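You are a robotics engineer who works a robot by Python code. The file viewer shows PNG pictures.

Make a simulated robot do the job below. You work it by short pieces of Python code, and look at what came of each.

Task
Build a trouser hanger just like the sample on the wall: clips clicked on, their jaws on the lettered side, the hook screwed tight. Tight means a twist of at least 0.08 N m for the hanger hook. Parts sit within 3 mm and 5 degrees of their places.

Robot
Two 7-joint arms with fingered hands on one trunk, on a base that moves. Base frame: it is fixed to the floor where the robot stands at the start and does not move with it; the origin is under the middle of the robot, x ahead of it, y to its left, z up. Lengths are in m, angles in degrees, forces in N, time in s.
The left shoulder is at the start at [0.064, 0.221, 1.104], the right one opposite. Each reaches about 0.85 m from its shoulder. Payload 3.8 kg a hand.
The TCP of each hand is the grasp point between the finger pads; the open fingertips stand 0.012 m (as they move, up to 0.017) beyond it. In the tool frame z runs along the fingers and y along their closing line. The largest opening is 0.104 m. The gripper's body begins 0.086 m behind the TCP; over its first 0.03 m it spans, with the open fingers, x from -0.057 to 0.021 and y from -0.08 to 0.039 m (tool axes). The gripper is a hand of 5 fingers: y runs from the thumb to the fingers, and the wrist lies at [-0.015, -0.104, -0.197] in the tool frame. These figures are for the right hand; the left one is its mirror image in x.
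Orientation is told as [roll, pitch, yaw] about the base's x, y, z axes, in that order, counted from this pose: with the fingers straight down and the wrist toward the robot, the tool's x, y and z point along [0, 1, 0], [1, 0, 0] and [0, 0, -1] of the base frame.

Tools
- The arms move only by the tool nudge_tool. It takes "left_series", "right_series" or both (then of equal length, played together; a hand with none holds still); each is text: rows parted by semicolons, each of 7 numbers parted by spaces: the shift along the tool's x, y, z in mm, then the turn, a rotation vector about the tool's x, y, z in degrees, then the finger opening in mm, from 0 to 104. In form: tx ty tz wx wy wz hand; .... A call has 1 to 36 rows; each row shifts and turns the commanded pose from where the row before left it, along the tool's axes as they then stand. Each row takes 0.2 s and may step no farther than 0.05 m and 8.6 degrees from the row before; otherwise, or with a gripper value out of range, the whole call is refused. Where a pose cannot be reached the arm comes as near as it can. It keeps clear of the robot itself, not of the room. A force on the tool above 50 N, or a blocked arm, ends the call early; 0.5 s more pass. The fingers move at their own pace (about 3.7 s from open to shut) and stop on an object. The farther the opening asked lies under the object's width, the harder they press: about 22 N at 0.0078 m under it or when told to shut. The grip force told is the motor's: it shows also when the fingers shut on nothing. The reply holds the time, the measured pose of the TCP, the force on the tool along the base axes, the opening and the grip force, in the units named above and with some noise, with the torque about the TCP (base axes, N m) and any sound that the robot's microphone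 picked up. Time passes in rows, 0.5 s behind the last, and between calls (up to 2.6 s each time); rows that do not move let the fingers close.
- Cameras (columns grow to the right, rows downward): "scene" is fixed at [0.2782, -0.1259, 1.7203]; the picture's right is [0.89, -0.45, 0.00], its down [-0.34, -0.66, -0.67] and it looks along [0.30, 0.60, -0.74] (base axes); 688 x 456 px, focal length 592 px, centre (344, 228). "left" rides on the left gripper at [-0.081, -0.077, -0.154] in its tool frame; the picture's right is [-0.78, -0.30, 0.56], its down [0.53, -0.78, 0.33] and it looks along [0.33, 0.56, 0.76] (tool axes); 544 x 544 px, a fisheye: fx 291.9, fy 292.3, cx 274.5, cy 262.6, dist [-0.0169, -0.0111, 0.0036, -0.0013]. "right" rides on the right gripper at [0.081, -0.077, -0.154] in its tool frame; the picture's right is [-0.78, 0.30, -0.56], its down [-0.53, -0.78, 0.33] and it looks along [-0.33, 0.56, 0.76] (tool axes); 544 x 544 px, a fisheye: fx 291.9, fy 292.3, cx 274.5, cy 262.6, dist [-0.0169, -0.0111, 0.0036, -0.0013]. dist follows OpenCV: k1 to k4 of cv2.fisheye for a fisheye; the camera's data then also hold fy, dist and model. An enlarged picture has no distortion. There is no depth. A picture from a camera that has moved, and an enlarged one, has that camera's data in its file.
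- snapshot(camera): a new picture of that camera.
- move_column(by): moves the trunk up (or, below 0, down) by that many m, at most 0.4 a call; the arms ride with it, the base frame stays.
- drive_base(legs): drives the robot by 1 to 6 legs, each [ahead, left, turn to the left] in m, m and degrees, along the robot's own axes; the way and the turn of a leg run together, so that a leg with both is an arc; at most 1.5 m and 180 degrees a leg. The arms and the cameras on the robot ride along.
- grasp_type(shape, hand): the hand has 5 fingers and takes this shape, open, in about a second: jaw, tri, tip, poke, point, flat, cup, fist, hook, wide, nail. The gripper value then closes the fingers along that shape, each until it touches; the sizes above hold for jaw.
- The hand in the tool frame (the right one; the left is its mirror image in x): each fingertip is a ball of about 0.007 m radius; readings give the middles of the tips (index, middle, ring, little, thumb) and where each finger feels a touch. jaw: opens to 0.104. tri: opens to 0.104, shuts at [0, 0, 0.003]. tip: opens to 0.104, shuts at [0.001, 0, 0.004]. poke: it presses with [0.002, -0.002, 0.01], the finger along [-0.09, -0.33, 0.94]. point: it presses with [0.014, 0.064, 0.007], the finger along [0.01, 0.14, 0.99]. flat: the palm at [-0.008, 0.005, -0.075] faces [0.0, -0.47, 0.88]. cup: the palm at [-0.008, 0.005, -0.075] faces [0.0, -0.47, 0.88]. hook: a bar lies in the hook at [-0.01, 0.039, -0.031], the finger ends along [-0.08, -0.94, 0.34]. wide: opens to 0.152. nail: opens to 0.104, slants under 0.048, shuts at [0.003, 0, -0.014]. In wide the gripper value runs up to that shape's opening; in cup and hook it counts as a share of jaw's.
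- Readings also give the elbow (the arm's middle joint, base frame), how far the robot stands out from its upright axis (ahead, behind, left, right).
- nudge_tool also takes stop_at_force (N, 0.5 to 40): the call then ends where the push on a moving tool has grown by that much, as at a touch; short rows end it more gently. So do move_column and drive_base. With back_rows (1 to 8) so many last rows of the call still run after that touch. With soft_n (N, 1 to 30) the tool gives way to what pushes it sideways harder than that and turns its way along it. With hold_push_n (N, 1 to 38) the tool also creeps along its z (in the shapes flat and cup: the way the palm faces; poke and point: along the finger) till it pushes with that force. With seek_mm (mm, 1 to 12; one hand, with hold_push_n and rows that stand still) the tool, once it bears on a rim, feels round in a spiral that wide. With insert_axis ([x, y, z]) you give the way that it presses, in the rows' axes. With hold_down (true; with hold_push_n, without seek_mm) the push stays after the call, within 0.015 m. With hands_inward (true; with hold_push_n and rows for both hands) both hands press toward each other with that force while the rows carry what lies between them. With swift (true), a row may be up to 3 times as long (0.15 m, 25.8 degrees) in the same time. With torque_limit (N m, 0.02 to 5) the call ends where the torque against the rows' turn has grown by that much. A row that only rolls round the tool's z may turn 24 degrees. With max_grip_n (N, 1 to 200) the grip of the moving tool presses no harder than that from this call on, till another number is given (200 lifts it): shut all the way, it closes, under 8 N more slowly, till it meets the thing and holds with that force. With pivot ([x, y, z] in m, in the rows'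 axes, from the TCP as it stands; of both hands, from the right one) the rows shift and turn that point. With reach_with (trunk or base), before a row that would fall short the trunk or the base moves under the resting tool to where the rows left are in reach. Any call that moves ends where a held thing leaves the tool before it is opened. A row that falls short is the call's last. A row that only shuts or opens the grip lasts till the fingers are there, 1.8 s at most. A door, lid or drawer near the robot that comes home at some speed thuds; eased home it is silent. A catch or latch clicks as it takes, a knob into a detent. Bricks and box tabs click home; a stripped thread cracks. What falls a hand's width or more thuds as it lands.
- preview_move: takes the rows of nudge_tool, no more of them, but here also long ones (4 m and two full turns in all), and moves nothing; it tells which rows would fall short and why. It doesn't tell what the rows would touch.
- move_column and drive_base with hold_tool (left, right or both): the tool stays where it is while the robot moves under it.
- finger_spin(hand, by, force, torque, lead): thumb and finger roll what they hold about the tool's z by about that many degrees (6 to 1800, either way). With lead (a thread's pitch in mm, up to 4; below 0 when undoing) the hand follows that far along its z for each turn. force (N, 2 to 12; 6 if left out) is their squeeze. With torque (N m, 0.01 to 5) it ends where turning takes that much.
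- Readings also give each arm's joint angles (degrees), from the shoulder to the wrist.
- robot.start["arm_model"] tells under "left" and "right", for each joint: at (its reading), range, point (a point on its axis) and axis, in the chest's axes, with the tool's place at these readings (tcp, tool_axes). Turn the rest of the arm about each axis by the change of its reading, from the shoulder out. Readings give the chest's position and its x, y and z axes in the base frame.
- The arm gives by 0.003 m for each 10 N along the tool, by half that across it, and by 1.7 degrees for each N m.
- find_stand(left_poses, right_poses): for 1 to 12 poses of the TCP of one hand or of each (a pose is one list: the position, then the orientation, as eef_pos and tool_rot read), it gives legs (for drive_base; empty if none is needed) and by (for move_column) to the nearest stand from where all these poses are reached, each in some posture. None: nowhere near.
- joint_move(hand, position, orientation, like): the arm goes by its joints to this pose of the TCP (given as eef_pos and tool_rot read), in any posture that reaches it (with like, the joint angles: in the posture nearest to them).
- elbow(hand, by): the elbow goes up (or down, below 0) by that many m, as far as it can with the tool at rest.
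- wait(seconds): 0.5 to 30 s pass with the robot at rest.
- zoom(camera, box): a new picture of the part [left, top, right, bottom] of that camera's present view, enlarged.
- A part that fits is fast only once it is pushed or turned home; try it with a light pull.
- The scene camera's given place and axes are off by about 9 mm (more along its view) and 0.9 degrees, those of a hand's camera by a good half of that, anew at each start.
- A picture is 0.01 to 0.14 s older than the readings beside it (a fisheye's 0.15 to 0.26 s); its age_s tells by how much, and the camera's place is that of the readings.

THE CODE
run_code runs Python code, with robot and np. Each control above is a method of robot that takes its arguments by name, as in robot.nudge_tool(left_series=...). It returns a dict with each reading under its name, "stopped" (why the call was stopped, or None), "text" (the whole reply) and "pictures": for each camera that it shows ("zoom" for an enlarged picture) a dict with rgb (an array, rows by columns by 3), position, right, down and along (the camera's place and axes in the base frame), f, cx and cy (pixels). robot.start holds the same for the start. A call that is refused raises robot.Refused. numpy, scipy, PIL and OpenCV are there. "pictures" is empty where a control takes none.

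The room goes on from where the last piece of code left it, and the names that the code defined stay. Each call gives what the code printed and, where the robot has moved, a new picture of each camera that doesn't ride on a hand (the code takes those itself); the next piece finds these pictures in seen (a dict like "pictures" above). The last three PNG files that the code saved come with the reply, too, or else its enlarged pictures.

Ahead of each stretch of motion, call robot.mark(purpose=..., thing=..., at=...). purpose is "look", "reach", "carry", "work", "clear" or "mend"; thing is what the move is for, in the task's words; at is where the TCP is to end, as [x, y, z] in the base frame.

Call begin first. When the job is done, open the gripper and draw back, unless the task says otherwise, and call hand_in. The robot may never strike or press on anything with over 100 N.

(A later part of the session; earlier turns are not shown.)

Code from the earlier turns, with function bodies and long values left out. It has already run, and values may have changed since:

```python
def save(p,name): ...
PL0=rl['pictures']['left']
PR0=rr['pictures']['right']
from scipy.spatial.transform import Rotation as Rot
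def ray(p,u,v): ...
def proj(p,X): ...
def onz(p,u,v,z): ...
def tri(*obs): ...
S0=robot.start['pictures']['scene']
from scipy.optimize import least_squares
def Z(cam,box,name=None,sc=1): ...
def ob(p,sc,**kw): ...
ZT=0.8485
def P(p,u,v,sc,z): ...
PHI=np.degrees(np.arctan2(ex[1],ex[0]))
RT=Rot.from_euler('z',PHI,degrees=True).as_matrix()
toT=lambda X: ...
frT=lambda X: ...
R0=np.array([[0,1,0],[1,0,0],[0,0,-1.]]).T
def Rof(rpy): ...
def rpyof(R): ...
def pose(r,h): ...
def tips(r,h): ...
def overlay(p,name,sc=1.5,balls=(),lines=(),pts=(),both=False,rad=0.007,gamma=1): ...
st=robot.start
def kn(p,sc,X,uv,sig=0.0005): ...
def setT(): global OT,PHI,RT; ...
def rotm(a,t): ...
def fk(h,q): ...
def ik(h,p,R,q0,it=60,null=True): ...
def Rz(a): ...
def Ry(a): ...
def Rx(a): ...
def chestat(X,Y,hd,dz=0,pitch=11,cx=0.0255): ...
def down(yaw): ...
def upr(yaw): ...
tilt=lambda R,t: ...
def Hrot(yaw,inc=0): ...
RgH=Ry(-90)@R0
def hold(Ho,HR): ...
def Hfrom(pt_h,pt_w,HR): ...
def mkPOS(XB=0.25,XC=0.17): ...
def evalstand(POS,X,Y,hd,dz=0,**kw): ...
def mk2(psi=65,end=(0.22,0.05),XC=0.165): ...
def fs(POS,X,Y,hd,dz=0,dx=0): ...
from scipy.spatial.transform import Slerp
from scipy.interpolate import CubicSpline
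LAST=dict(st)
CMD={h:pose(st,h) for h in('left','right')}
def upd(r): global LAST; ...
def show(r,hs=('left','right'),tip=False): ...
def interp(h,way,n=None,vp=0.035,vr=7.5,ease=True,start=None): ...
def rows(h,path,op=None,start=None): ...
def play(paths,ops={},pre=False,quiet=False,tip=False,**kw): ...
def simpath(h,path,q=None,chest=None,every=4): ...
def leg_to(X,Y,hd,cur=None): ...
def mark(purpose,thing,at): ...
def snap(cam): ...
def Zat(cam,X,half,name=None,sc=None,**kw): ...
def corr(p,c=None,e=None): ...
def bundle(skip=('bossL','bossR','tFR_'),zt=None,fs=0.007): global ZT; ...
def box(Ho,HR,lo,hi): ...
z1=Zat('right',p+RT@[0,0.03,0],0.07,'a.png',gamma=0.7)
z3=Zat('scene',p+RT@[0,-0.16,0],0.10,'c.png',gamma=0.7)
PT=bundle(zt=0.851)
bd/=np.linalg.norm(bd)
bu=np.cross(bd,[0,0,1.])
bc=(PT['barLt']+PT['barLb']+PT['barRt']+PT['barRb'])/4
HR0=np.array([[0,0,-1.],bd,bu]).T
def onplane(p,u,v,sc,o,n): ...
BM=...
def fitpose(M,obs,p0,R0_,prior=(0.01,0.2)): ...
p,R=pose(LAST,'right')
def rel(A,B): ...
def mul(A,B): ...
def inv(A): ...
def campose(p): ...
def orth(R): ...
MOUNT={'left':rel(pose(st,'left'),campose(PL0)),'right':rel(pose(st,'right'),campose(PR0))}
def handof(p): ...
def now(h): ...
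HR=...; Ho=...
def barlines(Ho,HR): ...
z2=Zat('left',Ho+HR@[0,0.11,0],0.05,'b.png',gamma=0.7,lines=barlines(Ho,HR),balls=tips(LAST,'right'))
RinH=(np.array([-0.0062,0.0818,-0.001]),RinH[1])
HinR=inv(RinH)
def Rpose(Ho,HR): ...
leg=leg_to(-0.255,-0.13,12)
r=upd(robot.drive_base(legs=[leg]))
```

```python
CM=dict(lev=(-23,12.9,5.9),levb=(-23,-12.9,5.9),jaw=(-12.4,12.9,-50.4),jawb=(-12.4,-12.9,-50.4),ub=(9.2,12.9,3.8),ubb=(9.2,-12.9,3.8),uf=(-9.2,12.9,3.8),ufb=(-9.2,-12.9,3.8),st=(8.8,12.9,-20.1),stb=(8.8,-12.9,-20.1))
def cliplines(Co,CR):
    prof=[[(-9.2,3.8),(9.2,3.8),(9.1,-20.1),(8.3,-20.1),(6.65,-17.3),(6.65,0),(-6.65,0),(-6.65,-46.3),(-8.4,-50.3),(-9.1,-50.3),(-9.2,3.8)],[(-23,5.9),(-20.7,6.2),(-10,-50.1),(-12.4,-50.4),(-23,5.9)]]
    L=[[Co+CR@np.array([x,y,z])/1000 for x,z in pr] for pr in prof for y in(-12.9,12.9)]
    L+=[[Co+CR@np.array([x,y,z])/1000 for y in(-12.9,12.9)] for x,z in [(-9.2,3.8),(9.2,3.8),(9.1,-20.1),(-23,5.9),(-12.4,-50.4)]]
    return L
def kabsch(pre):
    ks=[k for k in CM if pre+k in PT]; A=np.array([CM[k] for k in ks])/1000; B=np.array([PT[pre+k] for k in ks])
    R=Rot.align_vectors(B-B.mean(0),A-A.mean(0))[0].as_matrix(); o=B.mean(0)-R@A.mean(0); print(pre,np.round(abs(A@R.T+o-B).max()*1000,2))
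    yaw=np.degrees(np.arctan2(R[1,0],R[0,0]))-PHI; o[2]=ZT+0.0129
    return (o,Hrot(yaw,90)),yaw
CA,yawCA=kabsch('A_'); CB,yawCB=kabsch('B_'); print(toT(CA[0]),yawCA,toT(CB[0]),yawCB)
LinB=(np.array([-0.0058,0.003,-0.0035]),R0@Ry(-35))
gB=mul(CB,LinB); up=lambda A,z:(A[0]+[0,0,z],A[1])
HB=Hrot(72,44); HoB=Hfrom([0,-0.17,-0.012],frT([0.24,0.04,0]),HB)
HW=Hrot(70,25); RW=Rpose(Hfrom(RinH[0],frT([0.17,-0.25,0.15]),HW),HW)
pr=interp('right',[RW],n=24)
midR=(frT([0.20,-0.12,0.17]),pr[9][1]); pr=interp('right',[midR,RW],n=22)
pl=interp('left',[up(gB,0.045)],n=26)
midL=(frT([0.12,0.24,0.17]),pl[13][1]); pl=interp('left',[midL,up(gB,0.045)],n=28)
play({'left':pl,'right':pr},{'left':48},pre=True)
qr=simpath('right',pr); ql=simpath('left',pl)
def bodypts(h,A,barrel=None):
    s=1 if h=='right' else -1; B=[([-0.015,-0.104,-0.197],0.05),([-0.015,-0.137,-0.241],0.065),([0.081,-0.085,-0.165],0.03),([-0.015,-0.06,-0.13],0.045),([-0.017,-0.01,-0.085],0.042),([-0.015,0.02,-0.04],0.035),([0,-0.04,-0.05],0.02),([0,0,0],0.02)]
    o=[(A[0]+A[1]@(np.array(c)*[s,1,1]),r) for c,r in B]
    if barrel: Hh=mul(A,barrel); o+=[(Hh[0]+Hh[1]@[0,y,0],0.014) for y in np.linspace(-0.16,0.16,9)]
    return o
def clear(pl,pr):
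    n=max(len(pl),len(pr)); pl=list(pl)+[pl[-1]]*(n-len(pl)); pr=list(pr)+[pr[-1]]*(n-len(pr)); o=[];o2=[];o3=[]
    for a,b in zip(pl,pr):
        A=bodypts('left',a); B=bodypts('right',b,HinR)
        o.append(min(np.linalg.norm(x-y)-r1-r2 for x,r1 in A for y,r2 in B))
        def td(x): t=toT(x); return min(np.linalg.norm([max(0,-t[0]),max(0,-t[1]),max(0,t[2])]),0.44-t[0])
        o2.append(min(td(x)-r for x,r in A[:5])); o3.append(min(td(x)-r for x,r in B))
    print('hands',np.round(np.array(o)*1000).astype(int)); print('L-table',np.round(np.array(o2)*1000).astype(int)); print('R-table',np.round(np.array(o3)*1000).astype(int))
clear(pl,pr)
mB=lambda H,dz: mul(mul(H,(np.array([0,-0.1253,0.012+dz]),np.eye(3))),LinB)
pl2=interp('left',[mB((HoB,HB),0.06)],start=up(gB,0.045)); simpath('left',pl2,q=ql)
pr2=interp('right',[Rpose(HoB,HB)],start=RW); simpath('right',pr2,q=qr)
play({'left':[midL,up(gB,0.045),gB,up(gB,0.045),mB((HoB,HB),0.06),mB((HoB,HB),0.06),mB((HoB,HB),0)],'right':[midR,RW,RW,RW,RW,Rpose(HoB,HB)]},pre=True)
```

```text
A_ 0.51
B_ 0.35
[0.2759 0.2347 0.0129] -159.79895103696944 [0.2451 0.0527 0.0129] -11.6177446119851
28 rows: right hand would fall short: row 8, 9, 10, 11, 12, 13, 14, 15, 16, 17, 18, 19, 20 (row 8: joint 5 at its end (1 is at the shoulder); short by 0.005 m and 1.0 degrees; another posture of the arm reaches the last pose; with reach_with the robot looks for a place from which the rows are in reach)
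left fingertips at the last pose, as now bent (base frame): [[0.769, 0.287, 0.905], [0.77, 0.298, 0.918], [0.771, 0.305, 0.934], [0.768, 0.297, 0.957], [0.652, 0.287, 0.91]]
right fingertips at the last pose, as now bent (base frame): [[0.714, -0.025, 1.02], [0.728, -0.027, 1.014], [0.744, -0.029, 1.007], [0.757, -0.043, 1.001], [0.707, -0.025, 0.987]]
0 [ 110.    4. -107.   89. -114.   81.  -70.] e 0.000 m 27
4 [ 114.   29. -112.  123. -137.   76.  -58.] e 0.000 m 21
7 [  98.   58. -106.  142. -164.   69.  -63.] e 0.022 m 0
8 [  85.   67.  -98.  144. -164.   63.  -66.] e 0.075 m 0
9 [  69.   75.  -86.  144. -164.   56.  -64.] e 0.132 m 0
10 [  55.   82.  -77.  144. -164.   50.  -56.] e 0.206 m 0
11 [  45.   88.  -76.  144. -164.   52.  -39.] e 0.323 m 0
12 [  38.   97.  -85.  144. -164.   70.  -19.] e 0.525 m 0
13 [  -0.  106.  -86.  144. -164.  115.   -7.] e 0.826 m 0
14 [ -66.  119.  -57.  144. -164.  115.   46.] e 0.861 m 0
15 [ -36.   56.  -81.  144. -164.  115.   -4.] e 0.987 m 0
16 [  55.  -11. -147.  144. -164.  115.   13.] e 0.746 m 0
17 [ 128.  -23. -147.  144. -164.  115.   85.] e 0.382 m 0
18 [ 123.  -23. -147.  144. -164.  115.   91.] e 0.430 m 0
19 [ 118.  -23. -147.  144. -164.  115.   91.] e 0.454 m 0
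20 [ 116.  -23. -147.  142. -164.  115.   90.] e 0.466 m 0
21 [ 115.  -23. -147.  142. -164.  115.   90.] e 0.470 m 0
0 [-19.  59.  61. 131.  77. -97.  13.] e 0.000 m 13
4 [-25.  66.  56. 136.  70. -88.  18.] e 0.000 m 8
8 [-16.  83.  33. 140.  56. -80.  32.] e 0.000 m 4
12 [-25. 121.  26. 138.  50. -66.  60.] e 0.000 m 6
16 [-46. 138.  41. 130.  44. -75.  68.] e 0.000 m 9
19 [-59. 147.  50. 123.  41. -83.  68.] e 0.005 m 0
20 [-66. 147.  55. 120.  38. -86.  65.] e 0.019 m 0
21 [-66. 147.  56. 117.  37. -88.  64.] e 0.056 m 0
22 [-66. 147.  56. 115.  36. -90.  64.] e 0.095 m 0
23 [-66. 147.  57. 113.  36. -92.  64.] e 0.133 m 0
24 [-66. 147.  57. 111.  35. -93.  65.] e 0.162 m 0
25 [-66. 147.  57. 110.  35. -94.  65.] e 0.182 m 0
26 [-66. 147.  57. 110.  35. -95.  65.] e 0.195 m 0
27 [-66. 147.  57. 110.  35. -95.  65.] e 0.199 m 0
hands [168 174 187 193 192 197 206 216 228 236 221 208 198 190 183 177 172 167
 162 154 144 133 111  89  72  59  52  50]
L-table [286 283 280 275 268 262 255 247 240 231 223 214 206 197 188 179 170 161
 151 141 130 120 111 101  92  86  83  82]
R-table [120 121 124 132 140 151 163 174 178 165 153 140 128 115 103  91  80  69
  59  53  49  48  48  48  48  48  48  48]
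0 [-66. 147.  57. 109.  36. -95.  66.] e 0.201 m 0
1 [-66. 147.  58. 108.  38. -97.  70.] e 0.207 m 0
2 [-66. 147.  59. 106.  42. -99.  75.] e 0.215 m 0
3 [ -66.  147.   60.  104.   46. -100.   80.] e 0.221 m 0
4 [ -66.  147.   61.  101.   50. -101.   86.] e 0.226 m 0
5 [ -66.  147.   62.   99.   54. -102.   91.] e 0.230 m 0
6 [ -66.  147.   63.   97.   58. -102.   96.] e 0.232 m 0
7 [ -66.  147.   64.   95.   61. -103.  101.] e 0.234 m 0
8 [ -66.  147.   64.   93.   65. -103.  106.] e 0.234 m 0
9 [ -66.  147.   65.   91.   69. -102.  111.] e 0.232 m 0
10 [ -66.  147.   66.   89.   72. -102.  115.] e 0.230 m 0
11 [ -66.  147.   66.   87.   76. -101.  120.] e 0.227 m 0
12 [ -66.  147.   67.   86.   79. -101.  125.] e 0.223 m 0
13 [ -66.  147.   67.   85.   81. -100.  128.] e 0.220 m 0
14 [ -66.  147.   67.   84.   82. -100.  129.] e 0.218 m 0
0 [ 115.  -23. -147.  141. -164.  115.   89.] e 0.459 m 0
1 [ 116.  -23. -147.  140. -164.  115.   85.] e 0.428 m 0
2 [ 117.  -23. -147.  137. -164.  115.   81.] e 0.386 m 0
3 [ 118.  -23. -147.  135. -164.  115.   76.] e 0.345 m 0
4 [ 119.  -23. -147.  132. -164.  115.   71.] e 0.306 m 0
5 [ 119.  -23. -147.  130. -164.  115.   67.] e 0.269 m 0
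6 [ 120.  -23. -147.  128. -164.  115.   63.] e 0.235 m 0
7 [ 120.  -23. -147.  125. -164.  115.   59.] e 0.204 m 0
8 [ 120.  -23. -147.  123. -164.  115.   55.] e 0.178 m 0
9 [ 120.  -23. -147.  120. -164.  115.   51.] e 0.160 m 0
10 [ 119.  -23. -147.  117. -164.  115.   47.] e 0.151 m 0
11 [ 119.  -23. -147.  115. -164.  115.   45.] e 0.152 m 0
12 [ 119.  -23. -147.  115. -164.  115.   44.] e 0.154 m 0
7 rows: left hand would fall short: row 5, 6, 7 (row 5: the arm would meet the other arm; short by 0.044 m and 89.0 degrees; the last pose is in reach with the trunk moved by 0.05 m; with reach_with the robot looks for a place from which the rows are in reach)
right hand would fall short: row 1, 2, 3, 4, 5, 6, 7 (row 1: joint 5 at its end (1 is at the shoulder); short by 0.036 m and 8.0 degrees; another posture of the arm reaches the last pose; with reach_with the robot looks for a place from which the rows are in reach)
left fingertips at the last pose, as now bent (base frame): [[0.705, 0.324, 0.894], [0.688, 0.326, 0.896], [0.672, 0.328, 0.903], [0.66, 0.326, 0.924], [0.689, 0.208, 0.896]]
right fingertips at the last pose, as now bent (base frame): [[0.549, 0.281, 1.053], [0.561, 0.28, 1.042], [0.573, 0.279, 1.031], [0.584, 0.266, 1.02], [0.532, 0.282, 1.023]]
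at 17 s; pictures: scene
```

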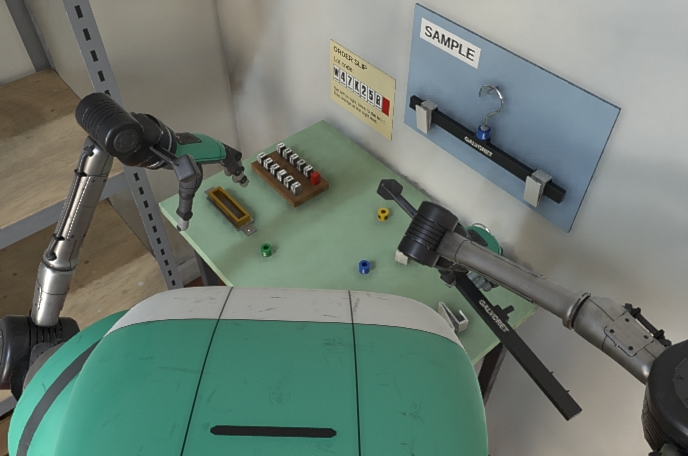

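```python
CH=(np.array(LAST['chest position']),orth(np.array(LAST['chest axes']).T))
def ikw(h,A,q0,**kw): return ik(h,*rel(CH,A),q0,**kw)
def fkw(h,q):
    p,R,Pj,_=fk(h,q); return mul(CH,(p,orth(R))),Pj@CH[1].T+CH[0]
def armpts(h,q):
    A,Pj=fkw(h,q); return [(Pj[3],0.065)]+[(Pj[4]+(Pj[5]-Pj[4])*t,0.045-0.012*min(1,2*t)) for t in np.linspace(0,1,7)]+[(Pj[5],0.06)]
print(np.round([toT(x) for x in fkw('left',LAST['left_joint angles'])[1]],3), toT(LAST['left_elbow']))
print('j6,j7 in tool',[rel(fkw('left',LAST['left_joint angles'])[0],(x,np.eye(3)))[0] for x in fkw('left',LAST['left_joint angles'])[1][5:]])
for psi,inc,end in [(60,44,(0.24,0.03)),(75,44,(0.24,0.03)),(90,44,(0.24,0.03)),(100,44,(0.22,0.04)),(100,44,(0.16,0.08)),(105,12,(0.22,0.006)),(105,22,(0.22,0.006)),(105,22,(0.15,0.006)),(110,28,(0.2,0.006)),(100,15,(0.18,0.006))]:
    HB=Hrot(psi,inc); HoB=Hfrom([0,-0.17,-0.012],frT([*end,0]),HB); RB=Rpose(HoB,HB)
    qr,er,mr=ikw('right',RB,[0,20,-48,111,10,40,10]); B=bodypts('right',RB,HinR); o=[]
    for dz in (0,0.045):
        q,e,m=ikw('left',mB((HoB,HB),dz),[110,10,-115,80,90,-100,140]); c=min(np.linalg.norm(x-y)-a-b for x,a in armpts('left',q) for y,b in B)
        o.append((np.round(q).astype(int).tolist(),round(e,3),round(m),round(c*1000)))
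    print(psi,inc,end,'R',np.round(qr).astype(int),round(er,3),round(mr),'\n    L',*o)
```

```text
[[-0.251  0.027  0.34 ]
 [-0.266  0.094  0.34 ]
 [-0.285  0.16   0.286]
 [-0.314  0.331  0.174]
 [-0.247  0.357  0.257]
 [-0.118  0.35   0.439]
 [-0.086  0.357  0.395]] [-0.3108  0.3316  0.1751]
j6,j7 in tool [array([ 0.0149, -0.1044, -0.1972]), array([ 0.0149, -0.0713, -0.1533])]
60 44 (0.24, 0.03) R [  6   7 -59 106  57  39 -19] 0.0 30 
    L ([100, 14, -110, 89, 68, -98, 122], np.float64(0.0), 17, 34) ([103, 9, -110, 82, 72, -98, 117], np.float64(0.0), 17, 57)
75 44 (0.24, 0.03) R [  1  17 -50 116  35  25  13] 0.0 28 
    L ([101, 8, -113, 81, 78, -101, 132], np.float64(0.0), 14, 50) ([103, 4, -112, 72, 80, -102, 125], np.float64(0.0), 13, 64)
90 44 (0.24, 0.03) R [  9  34 -51 119  28  28  41] 0.0 25 
    L ([101, 3, -114, 71, 87, -104, 140], np.float64(0.0), 11, 59) ([102, 0, -113, 61, 87, -106, 133], np.float64(0.0), 9, 78)
100 44 (0.22, 0.04) R [ 16  42 -56 119  25  33  55] 0.0 25 
    L ([102, 4, -117, 72, 95, -104, 149], np.float64(0.0), 11, 72) ([104, 2, -115, 64, 95, -107, 142], np.float64(0.0), 8, 101)
100 44 (0.16, 0.08) R [ 11  35 -60 122  23  28  45] 0.0 22 
    L ([108, 16, -121, 94, 96, -100, 157], np.float64(0.0), 15, 73) ([111, 14, -120, 87, 98, -102, 151], np.float64(0.0), 13, 112)
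105 12 (0.22, 0.006) R [ 14  41 -60  96  -2  73  46] 0.0 42 
    L ([72, 9, -88, 94, 41, -115, 172], np.float64(0.068), 0, 74) ([88, 9, -98, 95, 61, -115, 172], np.float64(0.057), 0, 112)
105 22 (0.22, 0.006) R [ 13  46 -58 106   5  63  53] 0.0 38 
    L ([95, 6, -108, 88, 76, -108, 172], np.float64(0.032), 0, 73) ([109, 3, -117, 86, 90, -101, 172], np.float64(0.019), 0, 112)
105 22 (0.15, 0.006) R [  6  48 -61 114   3  61  45] 0.0 30 
    L ([113, 2, -124, 104, 95, -93, 172], np.float64(0.09), 0, 73) ([131, -6, -133, 103, 112, -81, 172], np.float64(0.055), 0, 113)
110 28 (0.2, 0.006) R [ 14  51 -58 111   7  61  61] 0.0 33 
    L ([108, 0, -122, 85, 99, -97, 172], np.float64(0.031), 0, 73) ([113, 0, -121, 82, 102, -99, 172], np.float64(0.009), 0, 112)
100 15 (0.18, 0.006) R [  7  42 -61 105   0  64  38] 0.0 39 
    L ([76, 14, -94, 105, 50, -115, 172], np.float64(0.068), 0, 72) ([94, 13, -103, 105, 69, -115, 172], np.float64(0.063), 0, 112)
at 17 s; pictures: none, as the robot has not moved
```

```python
HB=Hrot(85,44); HoB=Hfrom([0,-0.17,-0.012],frT([0.20,0.05,0]),HB); RB=Rpose(HoB,HB)
HW=Hrot(80,30); RW=Rpose(Hfrom(RinH[0],frT([0.19,-0.27,0.15]),HW),HW)
qRW=ikw('right',RW,[0,40,-50,115,10,40,40]); print(qRW)
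qLB=ikw('left',up(gB,0.045),[70,35,-100,95,0,-60,50]); print(qLB)
def jpath(h,q1,A1,n,q0=None,A0=None,via=None):
    q0=np.array(LAST[h+'_joint angles'] if q0 is None else q0,float); A0=A0 or CMD[h]
    ts=np.linspace(0,1,41); qq=[q0+(q1-q0)*t+(0 if via is None else 4*t*(1-t)*np.array(via)) for t in ts]; F=[fkw(h,q)[0] for q in qq]
    e0=(A0[0]-F[0][0],Rot.from_matrix(A0[1]@F[0][1].T).as_rotvec()); e1=(A1[0]-F[-1][0],Rot.from_matrix(A1[1]@F[-1][1].T).as_rotvec())
    W=[(f[0]+e0[0]*(1-t)+e1[0]*t,Rot.from_rotvec(e0[1]*(1-t)+e1[1]*t).as_matrix()@f[1]) for f,t in zip(F,ts)]
    return interp(h,W[1:],n=n,start=A0)
pr=jpath('right',qRW[0],RW,28); pl=jpath('left',qLB[0],up(gB,0.045),32)
for a in pr[::3]:
    Hh=mul(a,HinR); print(np.round(toT(a[0]),3),'ends',np.round(toT(Hh[0]+Hh[1]@[0,.17,0]),2),np.round(toT(Hh[0]-Hh[1]@[0,.17,0]),2),'up',np.round(RT.T@Hh[1][:,2],2))
for a in pl[::3]: print(np.round(toT(a[0]),3),np.round(rpyof(a[1])))
clear(pl,pr); play({'left':pl,'right':pr},{'left':48},pre=True)
```

```text
(array([ -4.3032,  64.2502, -24.0892,  98.7741,  27.9897,  69.6371,
        61.8015]), np.float64(2.9283569041009144e-16), np.float64(45.22585495582176))
(array([  55.5945,   19.6202,  -74.7903,  102.2831,  -10.0938, -101.1678,
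         20.606 ]), np.float64(4.577167346708874e-16), np.float64(13.832228627285772))
[0.227 0.071 0.137] ends [0.25 0.16 0.13] [ 0.17 -0.17  0.13] up [ 0.97 -0.23 -0.01]
[0.188 0.07  0.104] ends [0.22 0.15 0.1 ] [ 0.08 -0.16  0.08] up [ 0.87 -0.38 -0.32]
[0.125 0.069 0.077] ends [0.18 0.13 0.06] [-0.06 -0.1   0.1 ] up [ 0.42 -0.54 -0.73]
[0.083 0.061 0.08 ] ends [0.15 0.1  0.04] [-0.12 -0.04  0.2 ] up [-0.21 -0.54 -0.82]
[0.07  0.042 0.097] ends [0.11 0.06 0.02] [-0.06  0.    0.31] up [-0.76 -0.39 -0.53]
[0.082 0.004 0.114] ends [0.08 0.01 0.03] [0.09 0.   0.37] up [-0.99 -0.16  0.02]
[ 0.11  -0.057  0.125] ends [ 0.06 -0.05  0.06] [ 0.26 -0.06  0.33] up [-0.8   0.03  0.6 ]
[ 0.145 -0.14   0.133] ends [ 0.06 -0.12  0.11] [ 0.38 -0.17  0.2 ] up [-0.27  0.09  0.96]
[ 0.178 -0.234  0.144] ends [ 0.1  -0.21  0.17] [ 0.42 -0.27  0.07] up [ 0.31 -0.02  0.95]
[ 0.19 -0.27  0.15] ends [ 0.12 -0.25  0.19] [ 0.41 -0.3   0.02] up [ 0.49 -0.09  0.87]
[-0.011  0.357  0.241] [-0.  0. 25.]
[0.008 0.354 0.219] [-1.  2. 26.]
[0.044 0.338 0.178] [-2.  6. 26.]
[0.08  0.312 0.14 ] [-0.  9. 25.]
[0.115 0.276 0.108] [ 3. 12. 23.]
[0.147 0.234 0.082] [ 9. 13. 21.]
[0.177 0.187 0.063] [18. 12. 18.]
[0.202 0.14  0.054] [29.  9. 14.]
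[0.221 0.102 0.053] [39.  6.  9.]
[0.234 0.072 0.057] [50.  2.  4.]
[0.24  0.058 0.061] [55.  0.  2.]
hands [167 170 174 181 191 199 209 218 218 209 202 174 145 117  94  76  66  66
  68  74  80  85  91 104 116 121 113 104  95  89  86  85]
L-table [285 280 272 262 249 235 221 208 196 184 172 162 152 143 135 127 120 113
 108 103  99  95  93  90  88  87  85  84  83  82  82  82]
R-table [116 107  94  80  68  61  51  41  33  27  22  18  16  16  18  22  29  44
  66  91  82  51  30  21  20  24  27  28  28  28  28  28]
32 rows: every row is in reach
left fingertips at the last pose, as now bent (base frame): [[0.77, 0.288, 0.905], [0.77, 0.298, 0.918], [0.771, 0.305, 0.934], [0.768, 0.298, 0.957], [0.653, 0.287, 0.91]]
right fingertips at the last pose, as now bent (base frame): [[0.739, -0.04, 1.02], [0.753, -0.039, 1.013], [0.768, -0.039, 1.005], [0.782, -0.05, 0.997], [0.729, -0.041, 0.987]]
at 17 s; pictures: scene
```

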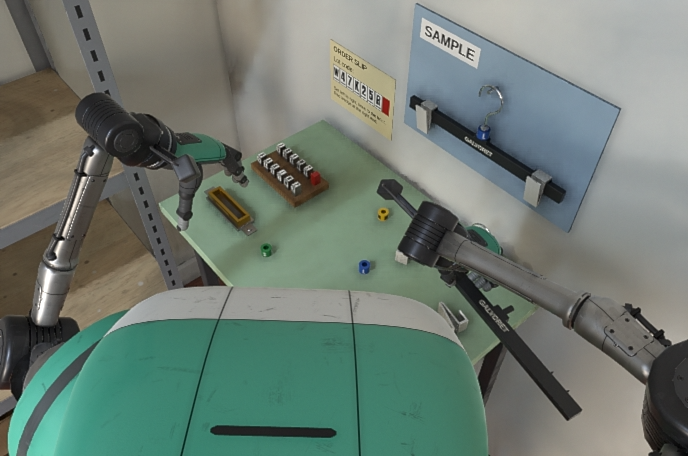

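```python
RW=Rpose(Hfrom(RinH[0],frT([0.165,-0.26,0.15]),HW),HW); qRW=ikw('right',RW,[0,50,-35,105,15,60,50]); print(qRW)
pr0=jpath('right',qRW[0],RW,36)
from scipy.interpolate import PchipInterpolator
tt=np.linspace(0,1,37)[1:]; ee=tt*tt*(3-2*tt)
Pp=CubicSpline([0,0.5,1],[CMD['right'][0],frT([0.13,-0.06,0.15]),RW[0]])(ee)
pr=[(p,a[1]) for p,a in zip(Pp,pr0)]
def steps(h,path):
    w=[CMD[h]]+list(path); return max(np.linalg.norm(b[0]-a[0]) for a,b in zip(w,w[1:])),max(np.degrees(Rot.from_matrix(b[1]@a[1].T).magnitude()) for a,b in zip(w,w[1:]))
pl=jpath('left',qLB[0],up(gB,0.045),36); pl=[(a[0]+[0,0,0.045*4*e*(1-e)],a[1]) for a,e in zip(pl,ee)]
for a in pr[::3]:
    Hh=mul(a,HinR); print(np.round(toT(a[0]),3),'ends',np.round(toT(Hh[0]+Hh[1]@[0,.17,0]),2),np.round(toT(Hh[0]-Hh[1]@[0,.17,0]),2))
print(steps('right',pr),steps('left',pl)); clear(pl,pr); play({'left':pl,'right':pr},{'left':48},pre=True); simpath('right',pr)
```

```text
(array([ -9.2169,  66.5854, -23.5283, 103.8814,  30.2492,  69.6239,
        56.8004]), np.float64(3.039645437323793e-16), np.float64(40.11863686899842))
[0.229 0.07  0.139] ends [0.25 0.16 0.13] [ 0.17 -0.18  0.13]
[0.219 0.064 0.14 ] ends [0.25 0.15 0.14] [ 0.14 -0.17  0.12]
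[0.2   0.05  0.142] ends [0.25 0.13 0.14] [ 0.06 -0.16  0.14]
[0.176 0.03  0.145] ends [0.24 0.09 0.12] [-0.01 -0.13  0.19]
[0.154 0.001 0.147] ends [0.22 0.04 0.1 ] [-0.04 -0.11  0.27]
[ 0.137 -0.034  0.149] ends [ 0.18 -0.01  0.08] [-0.01 -0.09  0.35]
[ 0.128 -0.074  0.15 ] ends [ 0.14 -0.06  0.06] [ 0.08 -0.1   0.4 ]
[ 0.127 -0.118  0.151] ends [ 0.1  -0.11  0.07] [ 0.19 -0.13  0.39]
[ 0.133 -0.162  0.151] ends [ 0.07 -0.15  0.09] [ 0.3  -0.17  0.34]
[ 0.143 -0.203  0.151] ends [ 0.06 -0.19  0.12] [ 0.38 -0.23  0.23]
[ 0.155 -0.236  0.151] ends [ 0.07 -0.21  0.17] [ 0.4  -0.27  0.11]
[ 0.163 -0.256  0.15 ] ends [ 0.09 -0.24  0.19] [ 0.39 -0.29  0.04]
(np.float64(0.014960660741434128), np.float64(9.635264407960971)) (np.float64(0.018148107528976984), np.float64(3.755213684690419))
hands [168 170 176 185 197 213 229 245 259 259 251 243 234 217 200 184 169 155
 143 133 123 115 109 105 102  99  96  93  91  92  83  73  69  68  68  68]
L-table [286 283 279 273 265 257 248 240 232 224 217 211 204 198 191 185 178 172
 165 159 152 145 138 132 126 120 114 108 103  98  93  89  86  84  82  82]
R-table [119 119 118 117 118 119 122 120 116 110  98  89  76  66  58  54  52  53
  57  63  71  82  95 109 125 101  76  56  42  35  35  39  44  49  52  53]
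36 rows: every row is in reach
left fingertips at the last pose, as now bent (base frame): [[0.769, 0.288, 0.905], [0.77, 0.298, 0.918], [0.771, 0.305, 0.934], [0.768, 0.298, 0.957], [0.652, 0.287, 0.91]]
right fingertips at the last pose, as now bent (base frame): [[0.712, -0.035, 1.02], [0.726, -0.035, 1.013], [0.741, -0.034, 1.004], [0.756, -0.046, 0.997], [0.703, -0.037, 0.987]]
0 [ 110.    3. -106.   87. -113.   82.  -71.] e 0.000 m 26
4 [ 108.    8. -102.   86.  -99.   80.  -69.] e 0.000 m 31
8 [101.  17. -95.  82. -76.  82. -62.] e 0.000 m 33
12 [ 93.  28. -92.  83. -54.  84. -48.] e 0.000 m 31
16 [ 82.  40. -88.  87. -34.  85. -32.] e 0.000 m 30
20 [ 67.  53. -81.  92. -16.  86. -14.] e 0.000 m 29
24 [ 51.  62. -73.  94.   2.  85.   5.] e 0.000 m 30
28 [ 33.  70. -65.  98.  22.  82.  26.] e 0.000 m 33
32 [ 19.  75. -58. 103.  39.  77.  43.] e 0.000 m 38
35 [ 13.  76. -53. 104.  42.  76.  48.] e 0.000 m 39
at 17 s; pictures: scene
```

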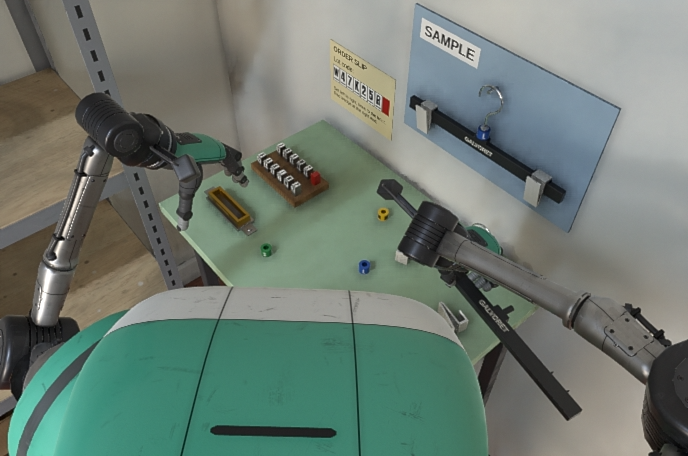

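```python
print([np.round(toT(onz(corr(S0),290,290,z)),3) for z in (1.25,1.3,1.35,1.4)])
Ra=CMD['right'][1]; rv=Rot.from_matrix(RW[1]@Ra.T).as_rotvec(); an=np.linalg.norm(rv); lv=-rv/an*(2*np.pi-an); print(np.degrees(2*np.pi-an))
a_=0.1; v_=1/(1-a_); te=np.where(tt<a_,v_*tt*tt/(2*a_),np.where(tt>1-a_,1-v_*(1-tt)**2/(2*a_),v_*(tt-a_/2)))
a_=0.16; v_=1/(1-a_); t0=np.where(tt<a_,v_*tt*tt/(2*a_),np.where(tt>1-a_,1-v_*(1-tt)**2/(2*a_),v_*(tt-a_/2)))
S_=Slerp(np.r_[0,t0],Rot.from_matrix([Ra]+[a[1] for a in pr0]))
for w in (0.5,):
    Rs=[]
    for t in te:
        A=S_(min(t,t0[-1])).as_matrix(); B=Rot.from_rotvec(lv*t).as_matrix()@Ra; Rs.append(Rot.from_rotvec(w*Rot.from_matrix(B@A.T).as_rotvec()).as_matrix()@A)
    pr=list(zip(Pp,Rs))
    for a in pr[::3]:
        Hh=mul(a,HinR); print(np.round(toT(a[0]),3),'ends',np.round(toT(Hh[0]+Hh[1]@[0,.17,0]),2),np.round(toT(Hh[0]-Hh[1]@[0,.17,0]),2))
    print(steps('right',pr)); clear(pl,pr); play({'left':pl,'right':pr},{'left':48},pre=True); simpath('right',pr)
```

```text
[array([-0.085,  0.055,  0.399]), array([-0.104,  0.023,  0.449]), array([-0.124, -0.008,  0.499]), array([-0.144, -0.04 ,  0.549])]
254.62421721863808
[0.229 0.07  0.139] ends [0.25 0.16 0.13] [ 0.17 -0.18  0.13]
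[0.219 0.064 0.14 ] ends [0.25 0.15 0.13] [ 0.13 -0.17  0.16]
[0.2   0.05  0.142] ends [0.24 0.12 0.11] [ 0.07 -0.16  0.21]
[0.176 0.03  0.145] ends [0.22 0.09 0.09] [ 0.04 -0.13  0.28]
[0.154 0.001 0.147] ends [0.19 0.04 0.07] [ 0.04 -0.1   0.34]
[ 0.137 -0.034  0.149] ends [ 0.15 -0.02  0.06] [ 0.08 -0.08  0.39]
[ 0.128 -0.074  0.15 ] ends [ 0.11 -0.07  0.06] [ 0.16 -0.07  0.4 ]
[ 0.127 -0.118  0.151] ends [ 0.08 -0.13  0.08] [ 0.25 -0.08  0.37]
[ 0.133 -0.162  0.151] ends [ 0.06 -0.17  0.1 ] [ 0.33 -0.12  0.3 ]
[ 0.143 -0.203  0.151] ends [ 0.06 -0.21  0.14] [ 0.39 -0.17  0.21]
[ 0.155 -0.236  0.151] ends [ 0.07 -0.23  0.17] [ 0.4  -0.23  0.11]
[ 0.163 -0.256  0.15 ] ends [ 0.09 -0.24  0.19] [ 0.39 -0.28  0.04]
(np.float64(0.014960660741434128), np.float64(9.055307080137974))
hands [166 165 164 166 169 173 177 183 189 196 204 207 204 203 189 172 156 142
 129 118 109 103  98  95  95  94  96  95  96  99  94  81  73  70  69  68]
L-table [286 283 279 273 265 257 248 240 232 224 217 211 204 198 191 185 178 172
 165 159 152 145 138 132 126 120 114 108 103  98  93  89  86  84  82  82]
R-table [119 118 116 112 109 104  99  94  89  83  75  52  30  11  -5 -17 -26 -30
 -30 -25 -16  -3  14  33  55  78  62  48  39  33  32  35  41  47  52  53]
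36 rows: left hand would fall short: row 30, 31, 32, 33, 34, 35, 36 (row 30: the arm would meet the other arm; short by 0.005 m and 2.0 degrees; another posture of the arm reaches the last pose; with reach_with the robot looks for a place from which the rows are in reach)
right hand would fall short: row 13, 14, 15, 16, 17, 18, 19, 20, 21, 22, 23, 24, 25, 26, 27, 28, 29, 30, 31, 32, 33, 34, 35, 36 (row 13: joint 3, 6 at its end (1 is at the shoulder); short by 0.003 m and 3.0 degrees; another posture of the arm reaches the last pose; with reach_with the robot looks for a place from which the rows are in reach)
left fingertips at the last pose, as now bent (base frame): [[0.769, 0.288, 0.905], [0.77, 0.298, 0.918], [0.771, 0.305, 0.934], [0.768, 0.298, 0.957], [0.652, 0.287, 0.91]]
right fingertips at the last pose, as now bent (base frame): [[0.712, -0.036, 1.02], [0.727, -0.035, 1.012], [0.742, -0.035, 1.004], [0.756, -0.046, 0.997], [0.703, -0.037, 0.987]]
0 [ 110.    3. -106.   87. -113.   82.  -71.] e 0.000 m 26
4 [ 109.   -2. -104.   72.  -92.   89.  -76.] e 0.000 m 21
8 [ 106.   -8. -107.   50.  -69.  104.  -79.] e 0.000 m 11
11 [ 101.  -12. -113.   34.  -51.  115.  -76.] e 0.021 m 0
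12 [  99.  -13. -117.   28.  -44.  115.  -75.] e 0.051 m 0
13 [  96.  -14. -119.   21.  -39.  115.  -73.] e 0.089 m 0
14 [  93.  -14. -118.   15.  -36.  115.  -69.] e 0.127 m 0
15 [  90.  -12. -116.   14.  -32.  115.  -62.] e 0.153 m 0
16 [  88.   -9. -114.   14.  -27.  115.  -54.] e 0.173 m 0
17 [  85.   -5. -111.   15.  -21.  115.  -45.] e 0.189 m 0
18 [  82.    0. -108.   20.  -14.  115.  -33.] e 0.187 m 0
19 [  80.    9. -104.   32.   -8.  115.  -22.] e 0.156 m 0
20 [ 76.  16. -98.  42.  -4. 115. -10.] e 0.128 m 0
21 [ 70.  23. -91.  49.  -1. 115.   0.] e 0.101 m 0
22 [ 64.  28. -83.  56.   1. 115.  10.] e 0.073 m 0
23 [ 57.  33. -76.  61.   3. 115.  19.] e 0.044 m 0
24 [ 50.  37. -69.  66.   5. 115.  26.] e 0.016 m 0
28 [ 26.  52. -50.  83.  14.  97.  45.] e 0.000 m 18
32 [  5.  66. -37.  99.  29.  77.  52.] e 0.000 m 38
35 [ -2.  71. -34. 104.  36.  72.  53.] e 0.000 m 40
at 17 s; pictures: scene
```

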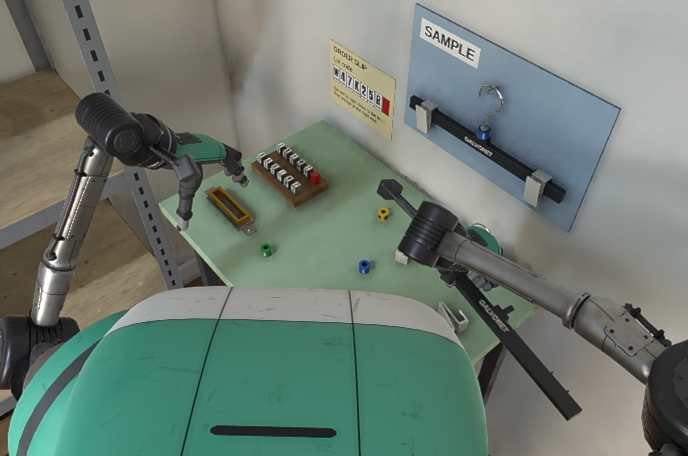

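```python
a_=0.045; v_=1/(1-a_); te=np.where(tt<a_,v_*tt*tt/(2*a_),np.where(tt>1-a_,1-v_*(1-tt)**2/(2*a_),v_*(tt-a_/2)))
Pp=CubicSpline([0,0.5,1],[CMD['right'][0],frT([0.155,-0.06,0.16]),RW[0]-RT@[0.005,0,0]])(ee)
pr=[(p,S_(min(t,t0[-1])).as_matrix()) for p,t in zip(Pp,te)]
print(steps('right',pr)); clear(pl,pr); pv=play({'left':pl,'right':pr},{'left':48},pre=True)
if pv['text'].startswith('every row') and steps('right',pr)[1]<8.59:
    mark('reach','clip',gB[0])
    r=play({'left':pl,'right':pr},{'left':48},tip=True)
    z1=Zat('left',CB[0],0.06,'a.png',lines=cliplines(*CB),balls=tips(r,'left'))
    Hh=mul(now('right'),HinR); z2=Zat('right',Hh[0]+Hh[1]@[0,0.11,0],0.07,'b.png',lines=barlines(*Hh),gamma=0.7)
```

```text
(np.float64(0.014914597045206814), np.float64(8.474935135940694))
hands [172 188 207 226 244 259 273 285 280 272 263 245 227 209 192 177 164 152
 142 132 124 117 110 105 102  98  96  93  91  92  94  80  72  68  67  67]
L-table [286 283 279 273 265 257 248 240 232 224 217 211 204 198 191 185 178 172
 165 159 152 145 138 132 126 120 114 108 103  98  93  89  86  84  82  82]
R-table [119 117 117 119 122 124 119 102  87  75  66  54  44  36  30  27  27  28
  32  38  45  55  66  79  94 109  89  68  51  39  32  30  33  42  53  58]
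36 rows: every row is in reach
left fingertips at the last pose, as now bent (base frame): [[0.769, 0.288, 0.905], [0.77, 0.298, 0.918], [0.771, 0.305, 0.934], [0.768, 0.298, 0.957], [0.652, 0.287, 0.91]]
right fingertips at the last pose, as now bent (base frame): [[0.707, -0.037, 1.02], [0.721, -0.036, 1.013], [0.736, -0.036, 1.005], [0.751, -0.047, 0.997], [0.698, -0.038, 0.987]]
t 22.5 stopped: None
left T [208.3 127.9  81.5] rot [31.6, 8.4, 12.9] F [1.1, -0.3, -0.2] M [0.01, -0.02, 0.01] gap 0.0477 g 0.0 q [-67. 147.  59. 110.  56. -77.  60.] err [-46.9  61.6  20.6] [-24.3   5.3  13. ]
  tips [[-6.2, 30.7, 3.4], [10.5, 31.3, 3.9], [27.4, 32.1, 0.0], [43.1, 34.5, -12.1], [0.0, -31.9, 2.2]]
right T [ 148.5 -177.1  158.3] rot [-89.9, -37.5, -167.0] F [0.8, 0.7, -0.6] M [-0.02, 0.02, 0.0] gap 0.0193 g 21.0 q [ 54.  63. -76.  91.   4.  88.   6.] err [-29.9  78.1   8.3] [ 10.5 -76.2   4. ]
  tips [[7.4, 17.2, 4.1], [-12.0, 17.1, 3.7], [-27.8, 16.1, 0.5], [-42.7, 15.7, -11.6], [1.3, -15.8, 2.3]]
{'left hand out of reach, approached as far as the arm can': 'row 26 (row 26: joint 1, 2 at its end (1 is at the shoulder); short by 0.006 m and 1.0 degrees)', 'right_touch': [[0.0069, 0.0127, 0.0028], [-0.0121, 0.0119, 0.0035], [-0.0281, 0.0114, 0.0004], None, [0.0, -0.0109, 0.0027]], "left joints allow a turn about the tool's z of": [70.0, 0.0], "right joints allow a turn about the tool's z of": [180.0, -170.0]}
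at 22 s; pictures: scene, a.png, b.png
```

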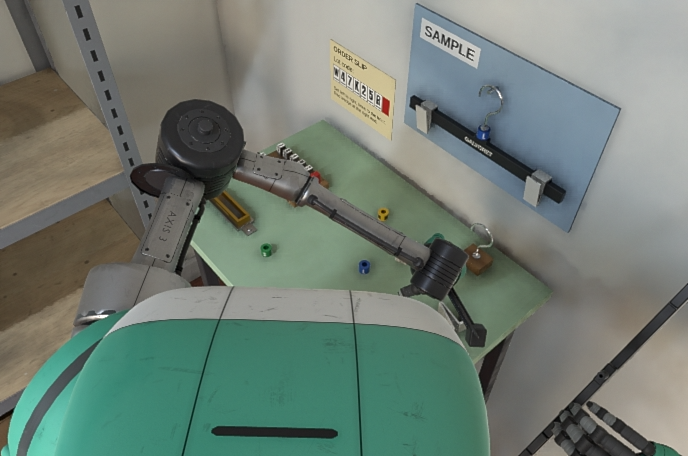

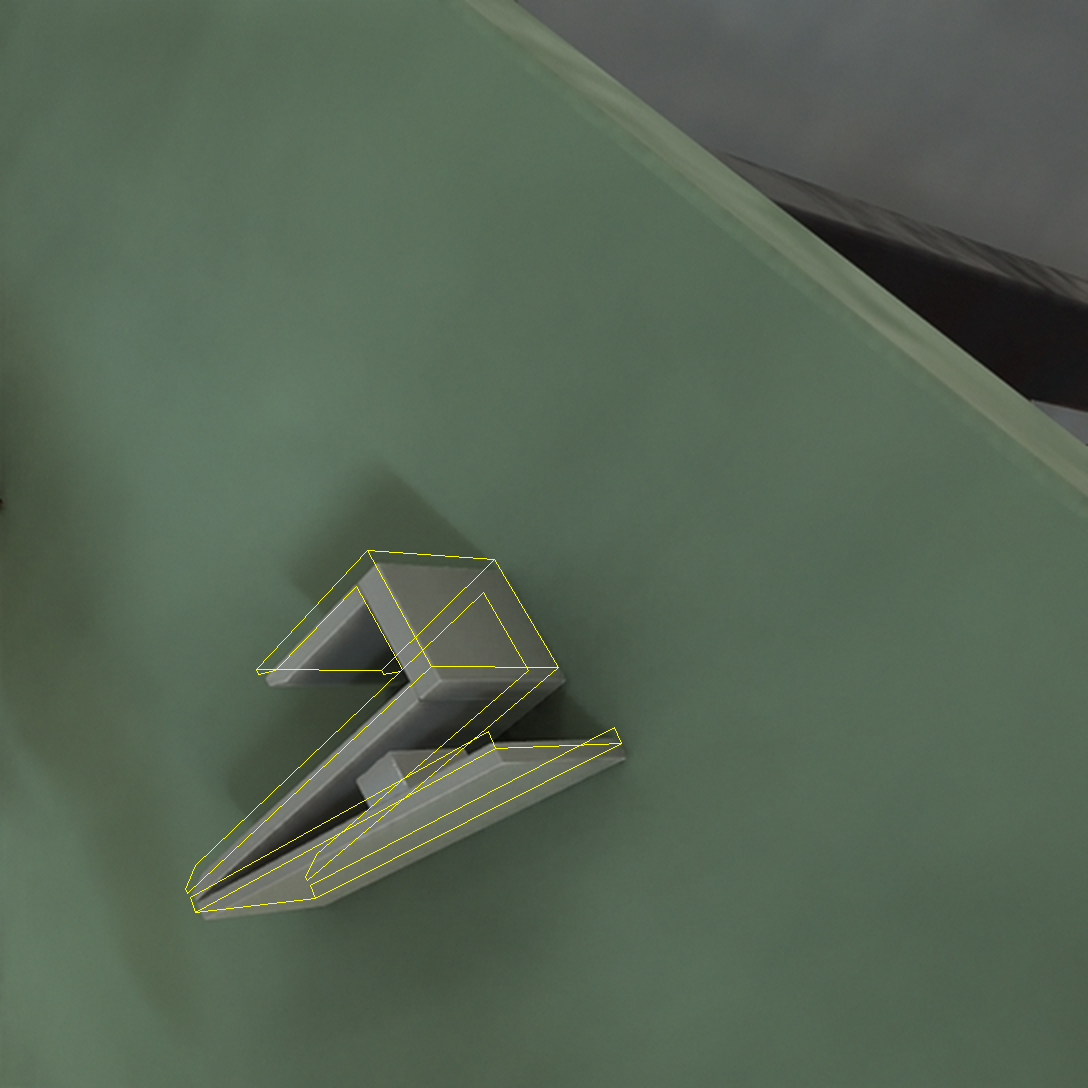

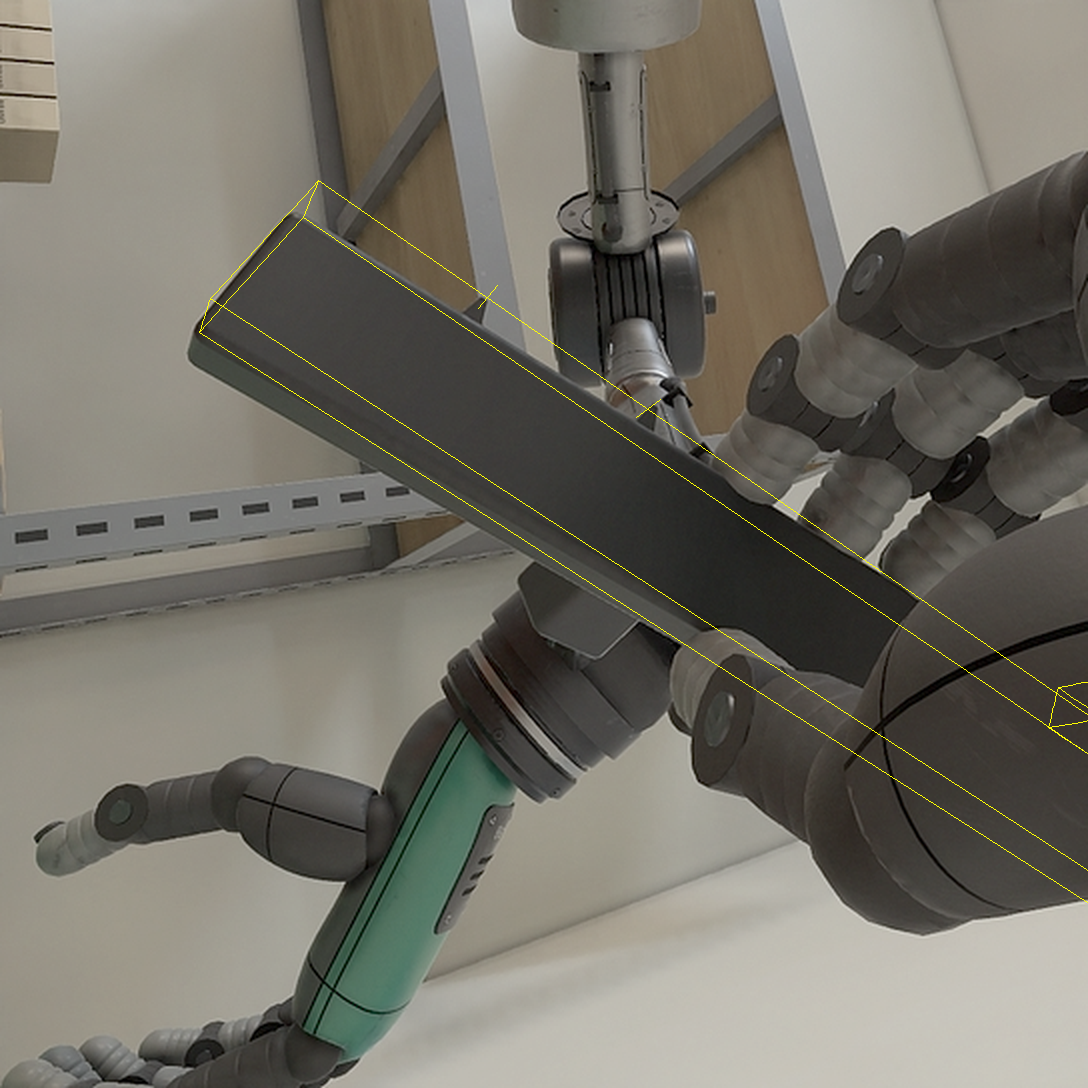

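```python
print(r['text'][-900:])
pl_done,pr_done=pl,pr
CMD['right']=pr[25]; CMD['left']=pose(r,'left')
for i in (24,25,26): print(i,np.round((pose(r,'right')[0]-pr[i][0])*1000,1),np.round((pose(r,'left')[0]-pl[i][0])*1000,1))
def sim(h,path,q=None,every=3,null=False):
    q=np.array(LAST[h+'_joint angles'] if q is None else q,float)
    for i,A in enumerate(path):
        q,e,m=ikw(h,A,q,it=12 if null else 6,null=null)
        if every and (i%every==0 or i==len(path)-1): print(i,np.round(q),'e %.3f m %.0f'%(e,m),'elbow',np.round(toT(fkw(h,q)[1][3]),2))
    return q
sim('left',pl[:26],q=[0,51,51,131,69,-108,9]); sim('right',pr[:26],q=[107,4,-103,88,-116,84,-72],every=8)
q0=np.array(r['left_joint angles'])
for like in ([55,20,-75,102,-10,-101,20],[90,35,-110,102,10,-100,50]):
    q1=ikw('left',up(gB,0.08),like,null=False)[0]; print(q1)
    for t in np.linspace(0,1,9): A,Pj=fkw('left',q0+(q1-q0)*t); print(np.round(toT(A[0]),3),np.round(rpyof(A[1])),np.round(toT(Pj[3]),2))
```

```text
ht_contact_force: [0.8, 0.7, -0.6]
right_moment: [-0.02, 0.02, 0.0]
right_finger_gap: 0.0193
right_gripper_force: 21.0
right_shape: jaw
right_fingertips: [[0.0074, 0.0172, 0.0041], [-0.012, 0.0171, 0.0037], [-0.0278, 0.0161, 0.0005], [-0.0427, 0.0157, -0.0116], [0.0013, -0.0158, 0.0023]]
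right_touch: [[0.0069, 0.0127, 0.0028], [-0.0121, 0.0119, 0.0035], [-0.0281, 0.0114, 0.0004], -, [0.0, -0.0109, 0.0027]]
right_joint angles: [54.1, 62.9, -76.1, 91.3, 4.5, 88.4, 6.4]
right_elbow: [0.6177, -0.3625, 1.0926]
left joints allow a turn about the tool's z of: [70.0, 0.0]
right joints allow a turn about the tool's z of: [180.0, -170.0]
trunk travel left (down, up): [-0.267, 0.19]
robot x, y, heading: [0.2712, -0.0044, 25.2]
stands out: [0.574, 0.381, 0.432, 0.537]
chest position: [0.2683, -0.008, 1.1951]
chest axes: [[0.9018, 0.4217, -0.0951], [-0.4236, 0.9059, 0.0001], [0.0862, 0.0401, 0.9955]]
24 [  4.  -14.4   0.1] [ 6.1 -7.4 -3.4]
25 [-0.  -0.8  0.9] [-2.2  2.8  1. ]
26 [-4.2 12.3  1.9] [-9.9 12.3  5. ]
0 [   0.   52.   50.  131.   69. -108.    9.] e 0.000 m 7 elbow [-0.31  0.33  0.18]
3 [   0.   53.   46.  129.   68. -106.   11.] e 0.000 m 9 elbow [-0.31  0.34  0.18]
6 [   2.   57.   36.  126.   67. -101.   16.] e 0.000 m 14 elbow [-0.3   0.35  0.19]
9 [  7.  63.  21. 123.  66. -96.  22.] e 0.000 m 19 elbow [-0.29  0.36  0.22]
12 [ 24.  68.  -3. 121.  65. -92.  28.] e 0.000 m 23 elbow [-0.26  0.37  0.24]
15 [ 38.  59. -20. 119.  55. -97.  29.] e 0.000 m 18 elbow [-0.21  0.36  0.22]
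18 [  46.   50.  -33.  116.   45. -101.   28.] e 0.000 m 14 elbow [-0.16  0.33  0.2 ]
21 [  52.   41.  -44.  113.   33. -103.   28.] e 0.000 m 12 elbow [-0.12  0.31  0.19]
24 [  55.   34.  -56.  111.   22. -104.   27.] e 0.000 m 11 elbow [-0.09  0.28  0.19]
25 [  56.   32.  -59.  110.   18. -104.   26.] e 0.000 m 11 elbow [-0.09  0.27  0.19]
0 [ 107.    4. -102.   87. -115.   84.  -72.] e 0.000 m 27 elbow [ 0.11 -0.27  0.39]
8 [ 92.  16. -84.  74. -78.  90. -61.] e 0.000 m 25 elbow [ 0.12 -0.33  0.33]
16 [ 75.  37. -75.  81. -40.  93. -28.] e 0.000 m 22 elbow [ 0.09 -0.44  0.26]
24 [ 56.  60. -75.  90.  -1.  89.   3.] e 0.000 m 26 elbow [ 0.01 -0.54  0.24]
25 [ 54.  63. -76.  91.   4.  88.   6.] e 0.000 m 27 elbow [-0.   -0.55  0.24]
[  57.8459   19.479   -72.3505  105.1155   -8.1111 -104.2745   17.3654]
[0.205 0.128 0.081] [32.  8. 13.] [-0.05  0.28  0.4 ]
[0.19  0.337 0.148] [46.  1. 29.] [-0.13  0.34  0.44]
[0.105 0.482 0.177] [52. -3. 44.] [-0.21  0.37  0.42]
[0.015 0.547 0.143] [53. -0. 55.] [-0.28  0.39  0.37]
[-0.024  0.536  0.066] [50.  6. 58.] [-0.3   0.38  0.3 ]
[ 0.008  0.463 -0.007] [47. 12. 52.] [-0.28  0.36  0.22]
[ 0.092  0.347 -0.032] [43. 14. 39.] [-0.22  0.32  0.16]
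[0.183 0.207 0.007] [45.  9. 21.] [-0.14  0.27  0.15]
[0.24  0.057 0.096] [55.  0.  1.] [-0.05  0.21  0.17]
[  88.7156   20.6917 -102.9551  105.108    21.3292 -101.2167   43.9355]
[0.205 0.128 0.081] [32.  8. 13.] [-0.05  0.28  0.4 ]
[0.179 0.347 0.151] [44.  0. 34.] [-0.13  0.33  0.45]
[0.082 0.486 0.171] [45. -3. 52.] [-0.22  0.37  0.44]
[-0.001  0.528  0.117] [41.  1. 65.] [-0.29  0.38  0.38]
[-0.012  0.484  0.031] [35. 10. 66.] [-0.3   0.38  0.3 ]
[ 0.047  0.382 -0.027] [29. 16. 56.] [-0.25  0.37  0.23]
[ 0.131  0.256 -0.026] [27. 15. 38.] [-0.16  0.34  0.21]
[0.198 0.14  0.023] [35.  8. 19.] [-0.07  0.29  0.23]
[0.24  0.057 0.096] [55. -0.  1.] [-0.01  0.23  0.3 ]
at 22 s; pictures: none, as the robot has not moved
```

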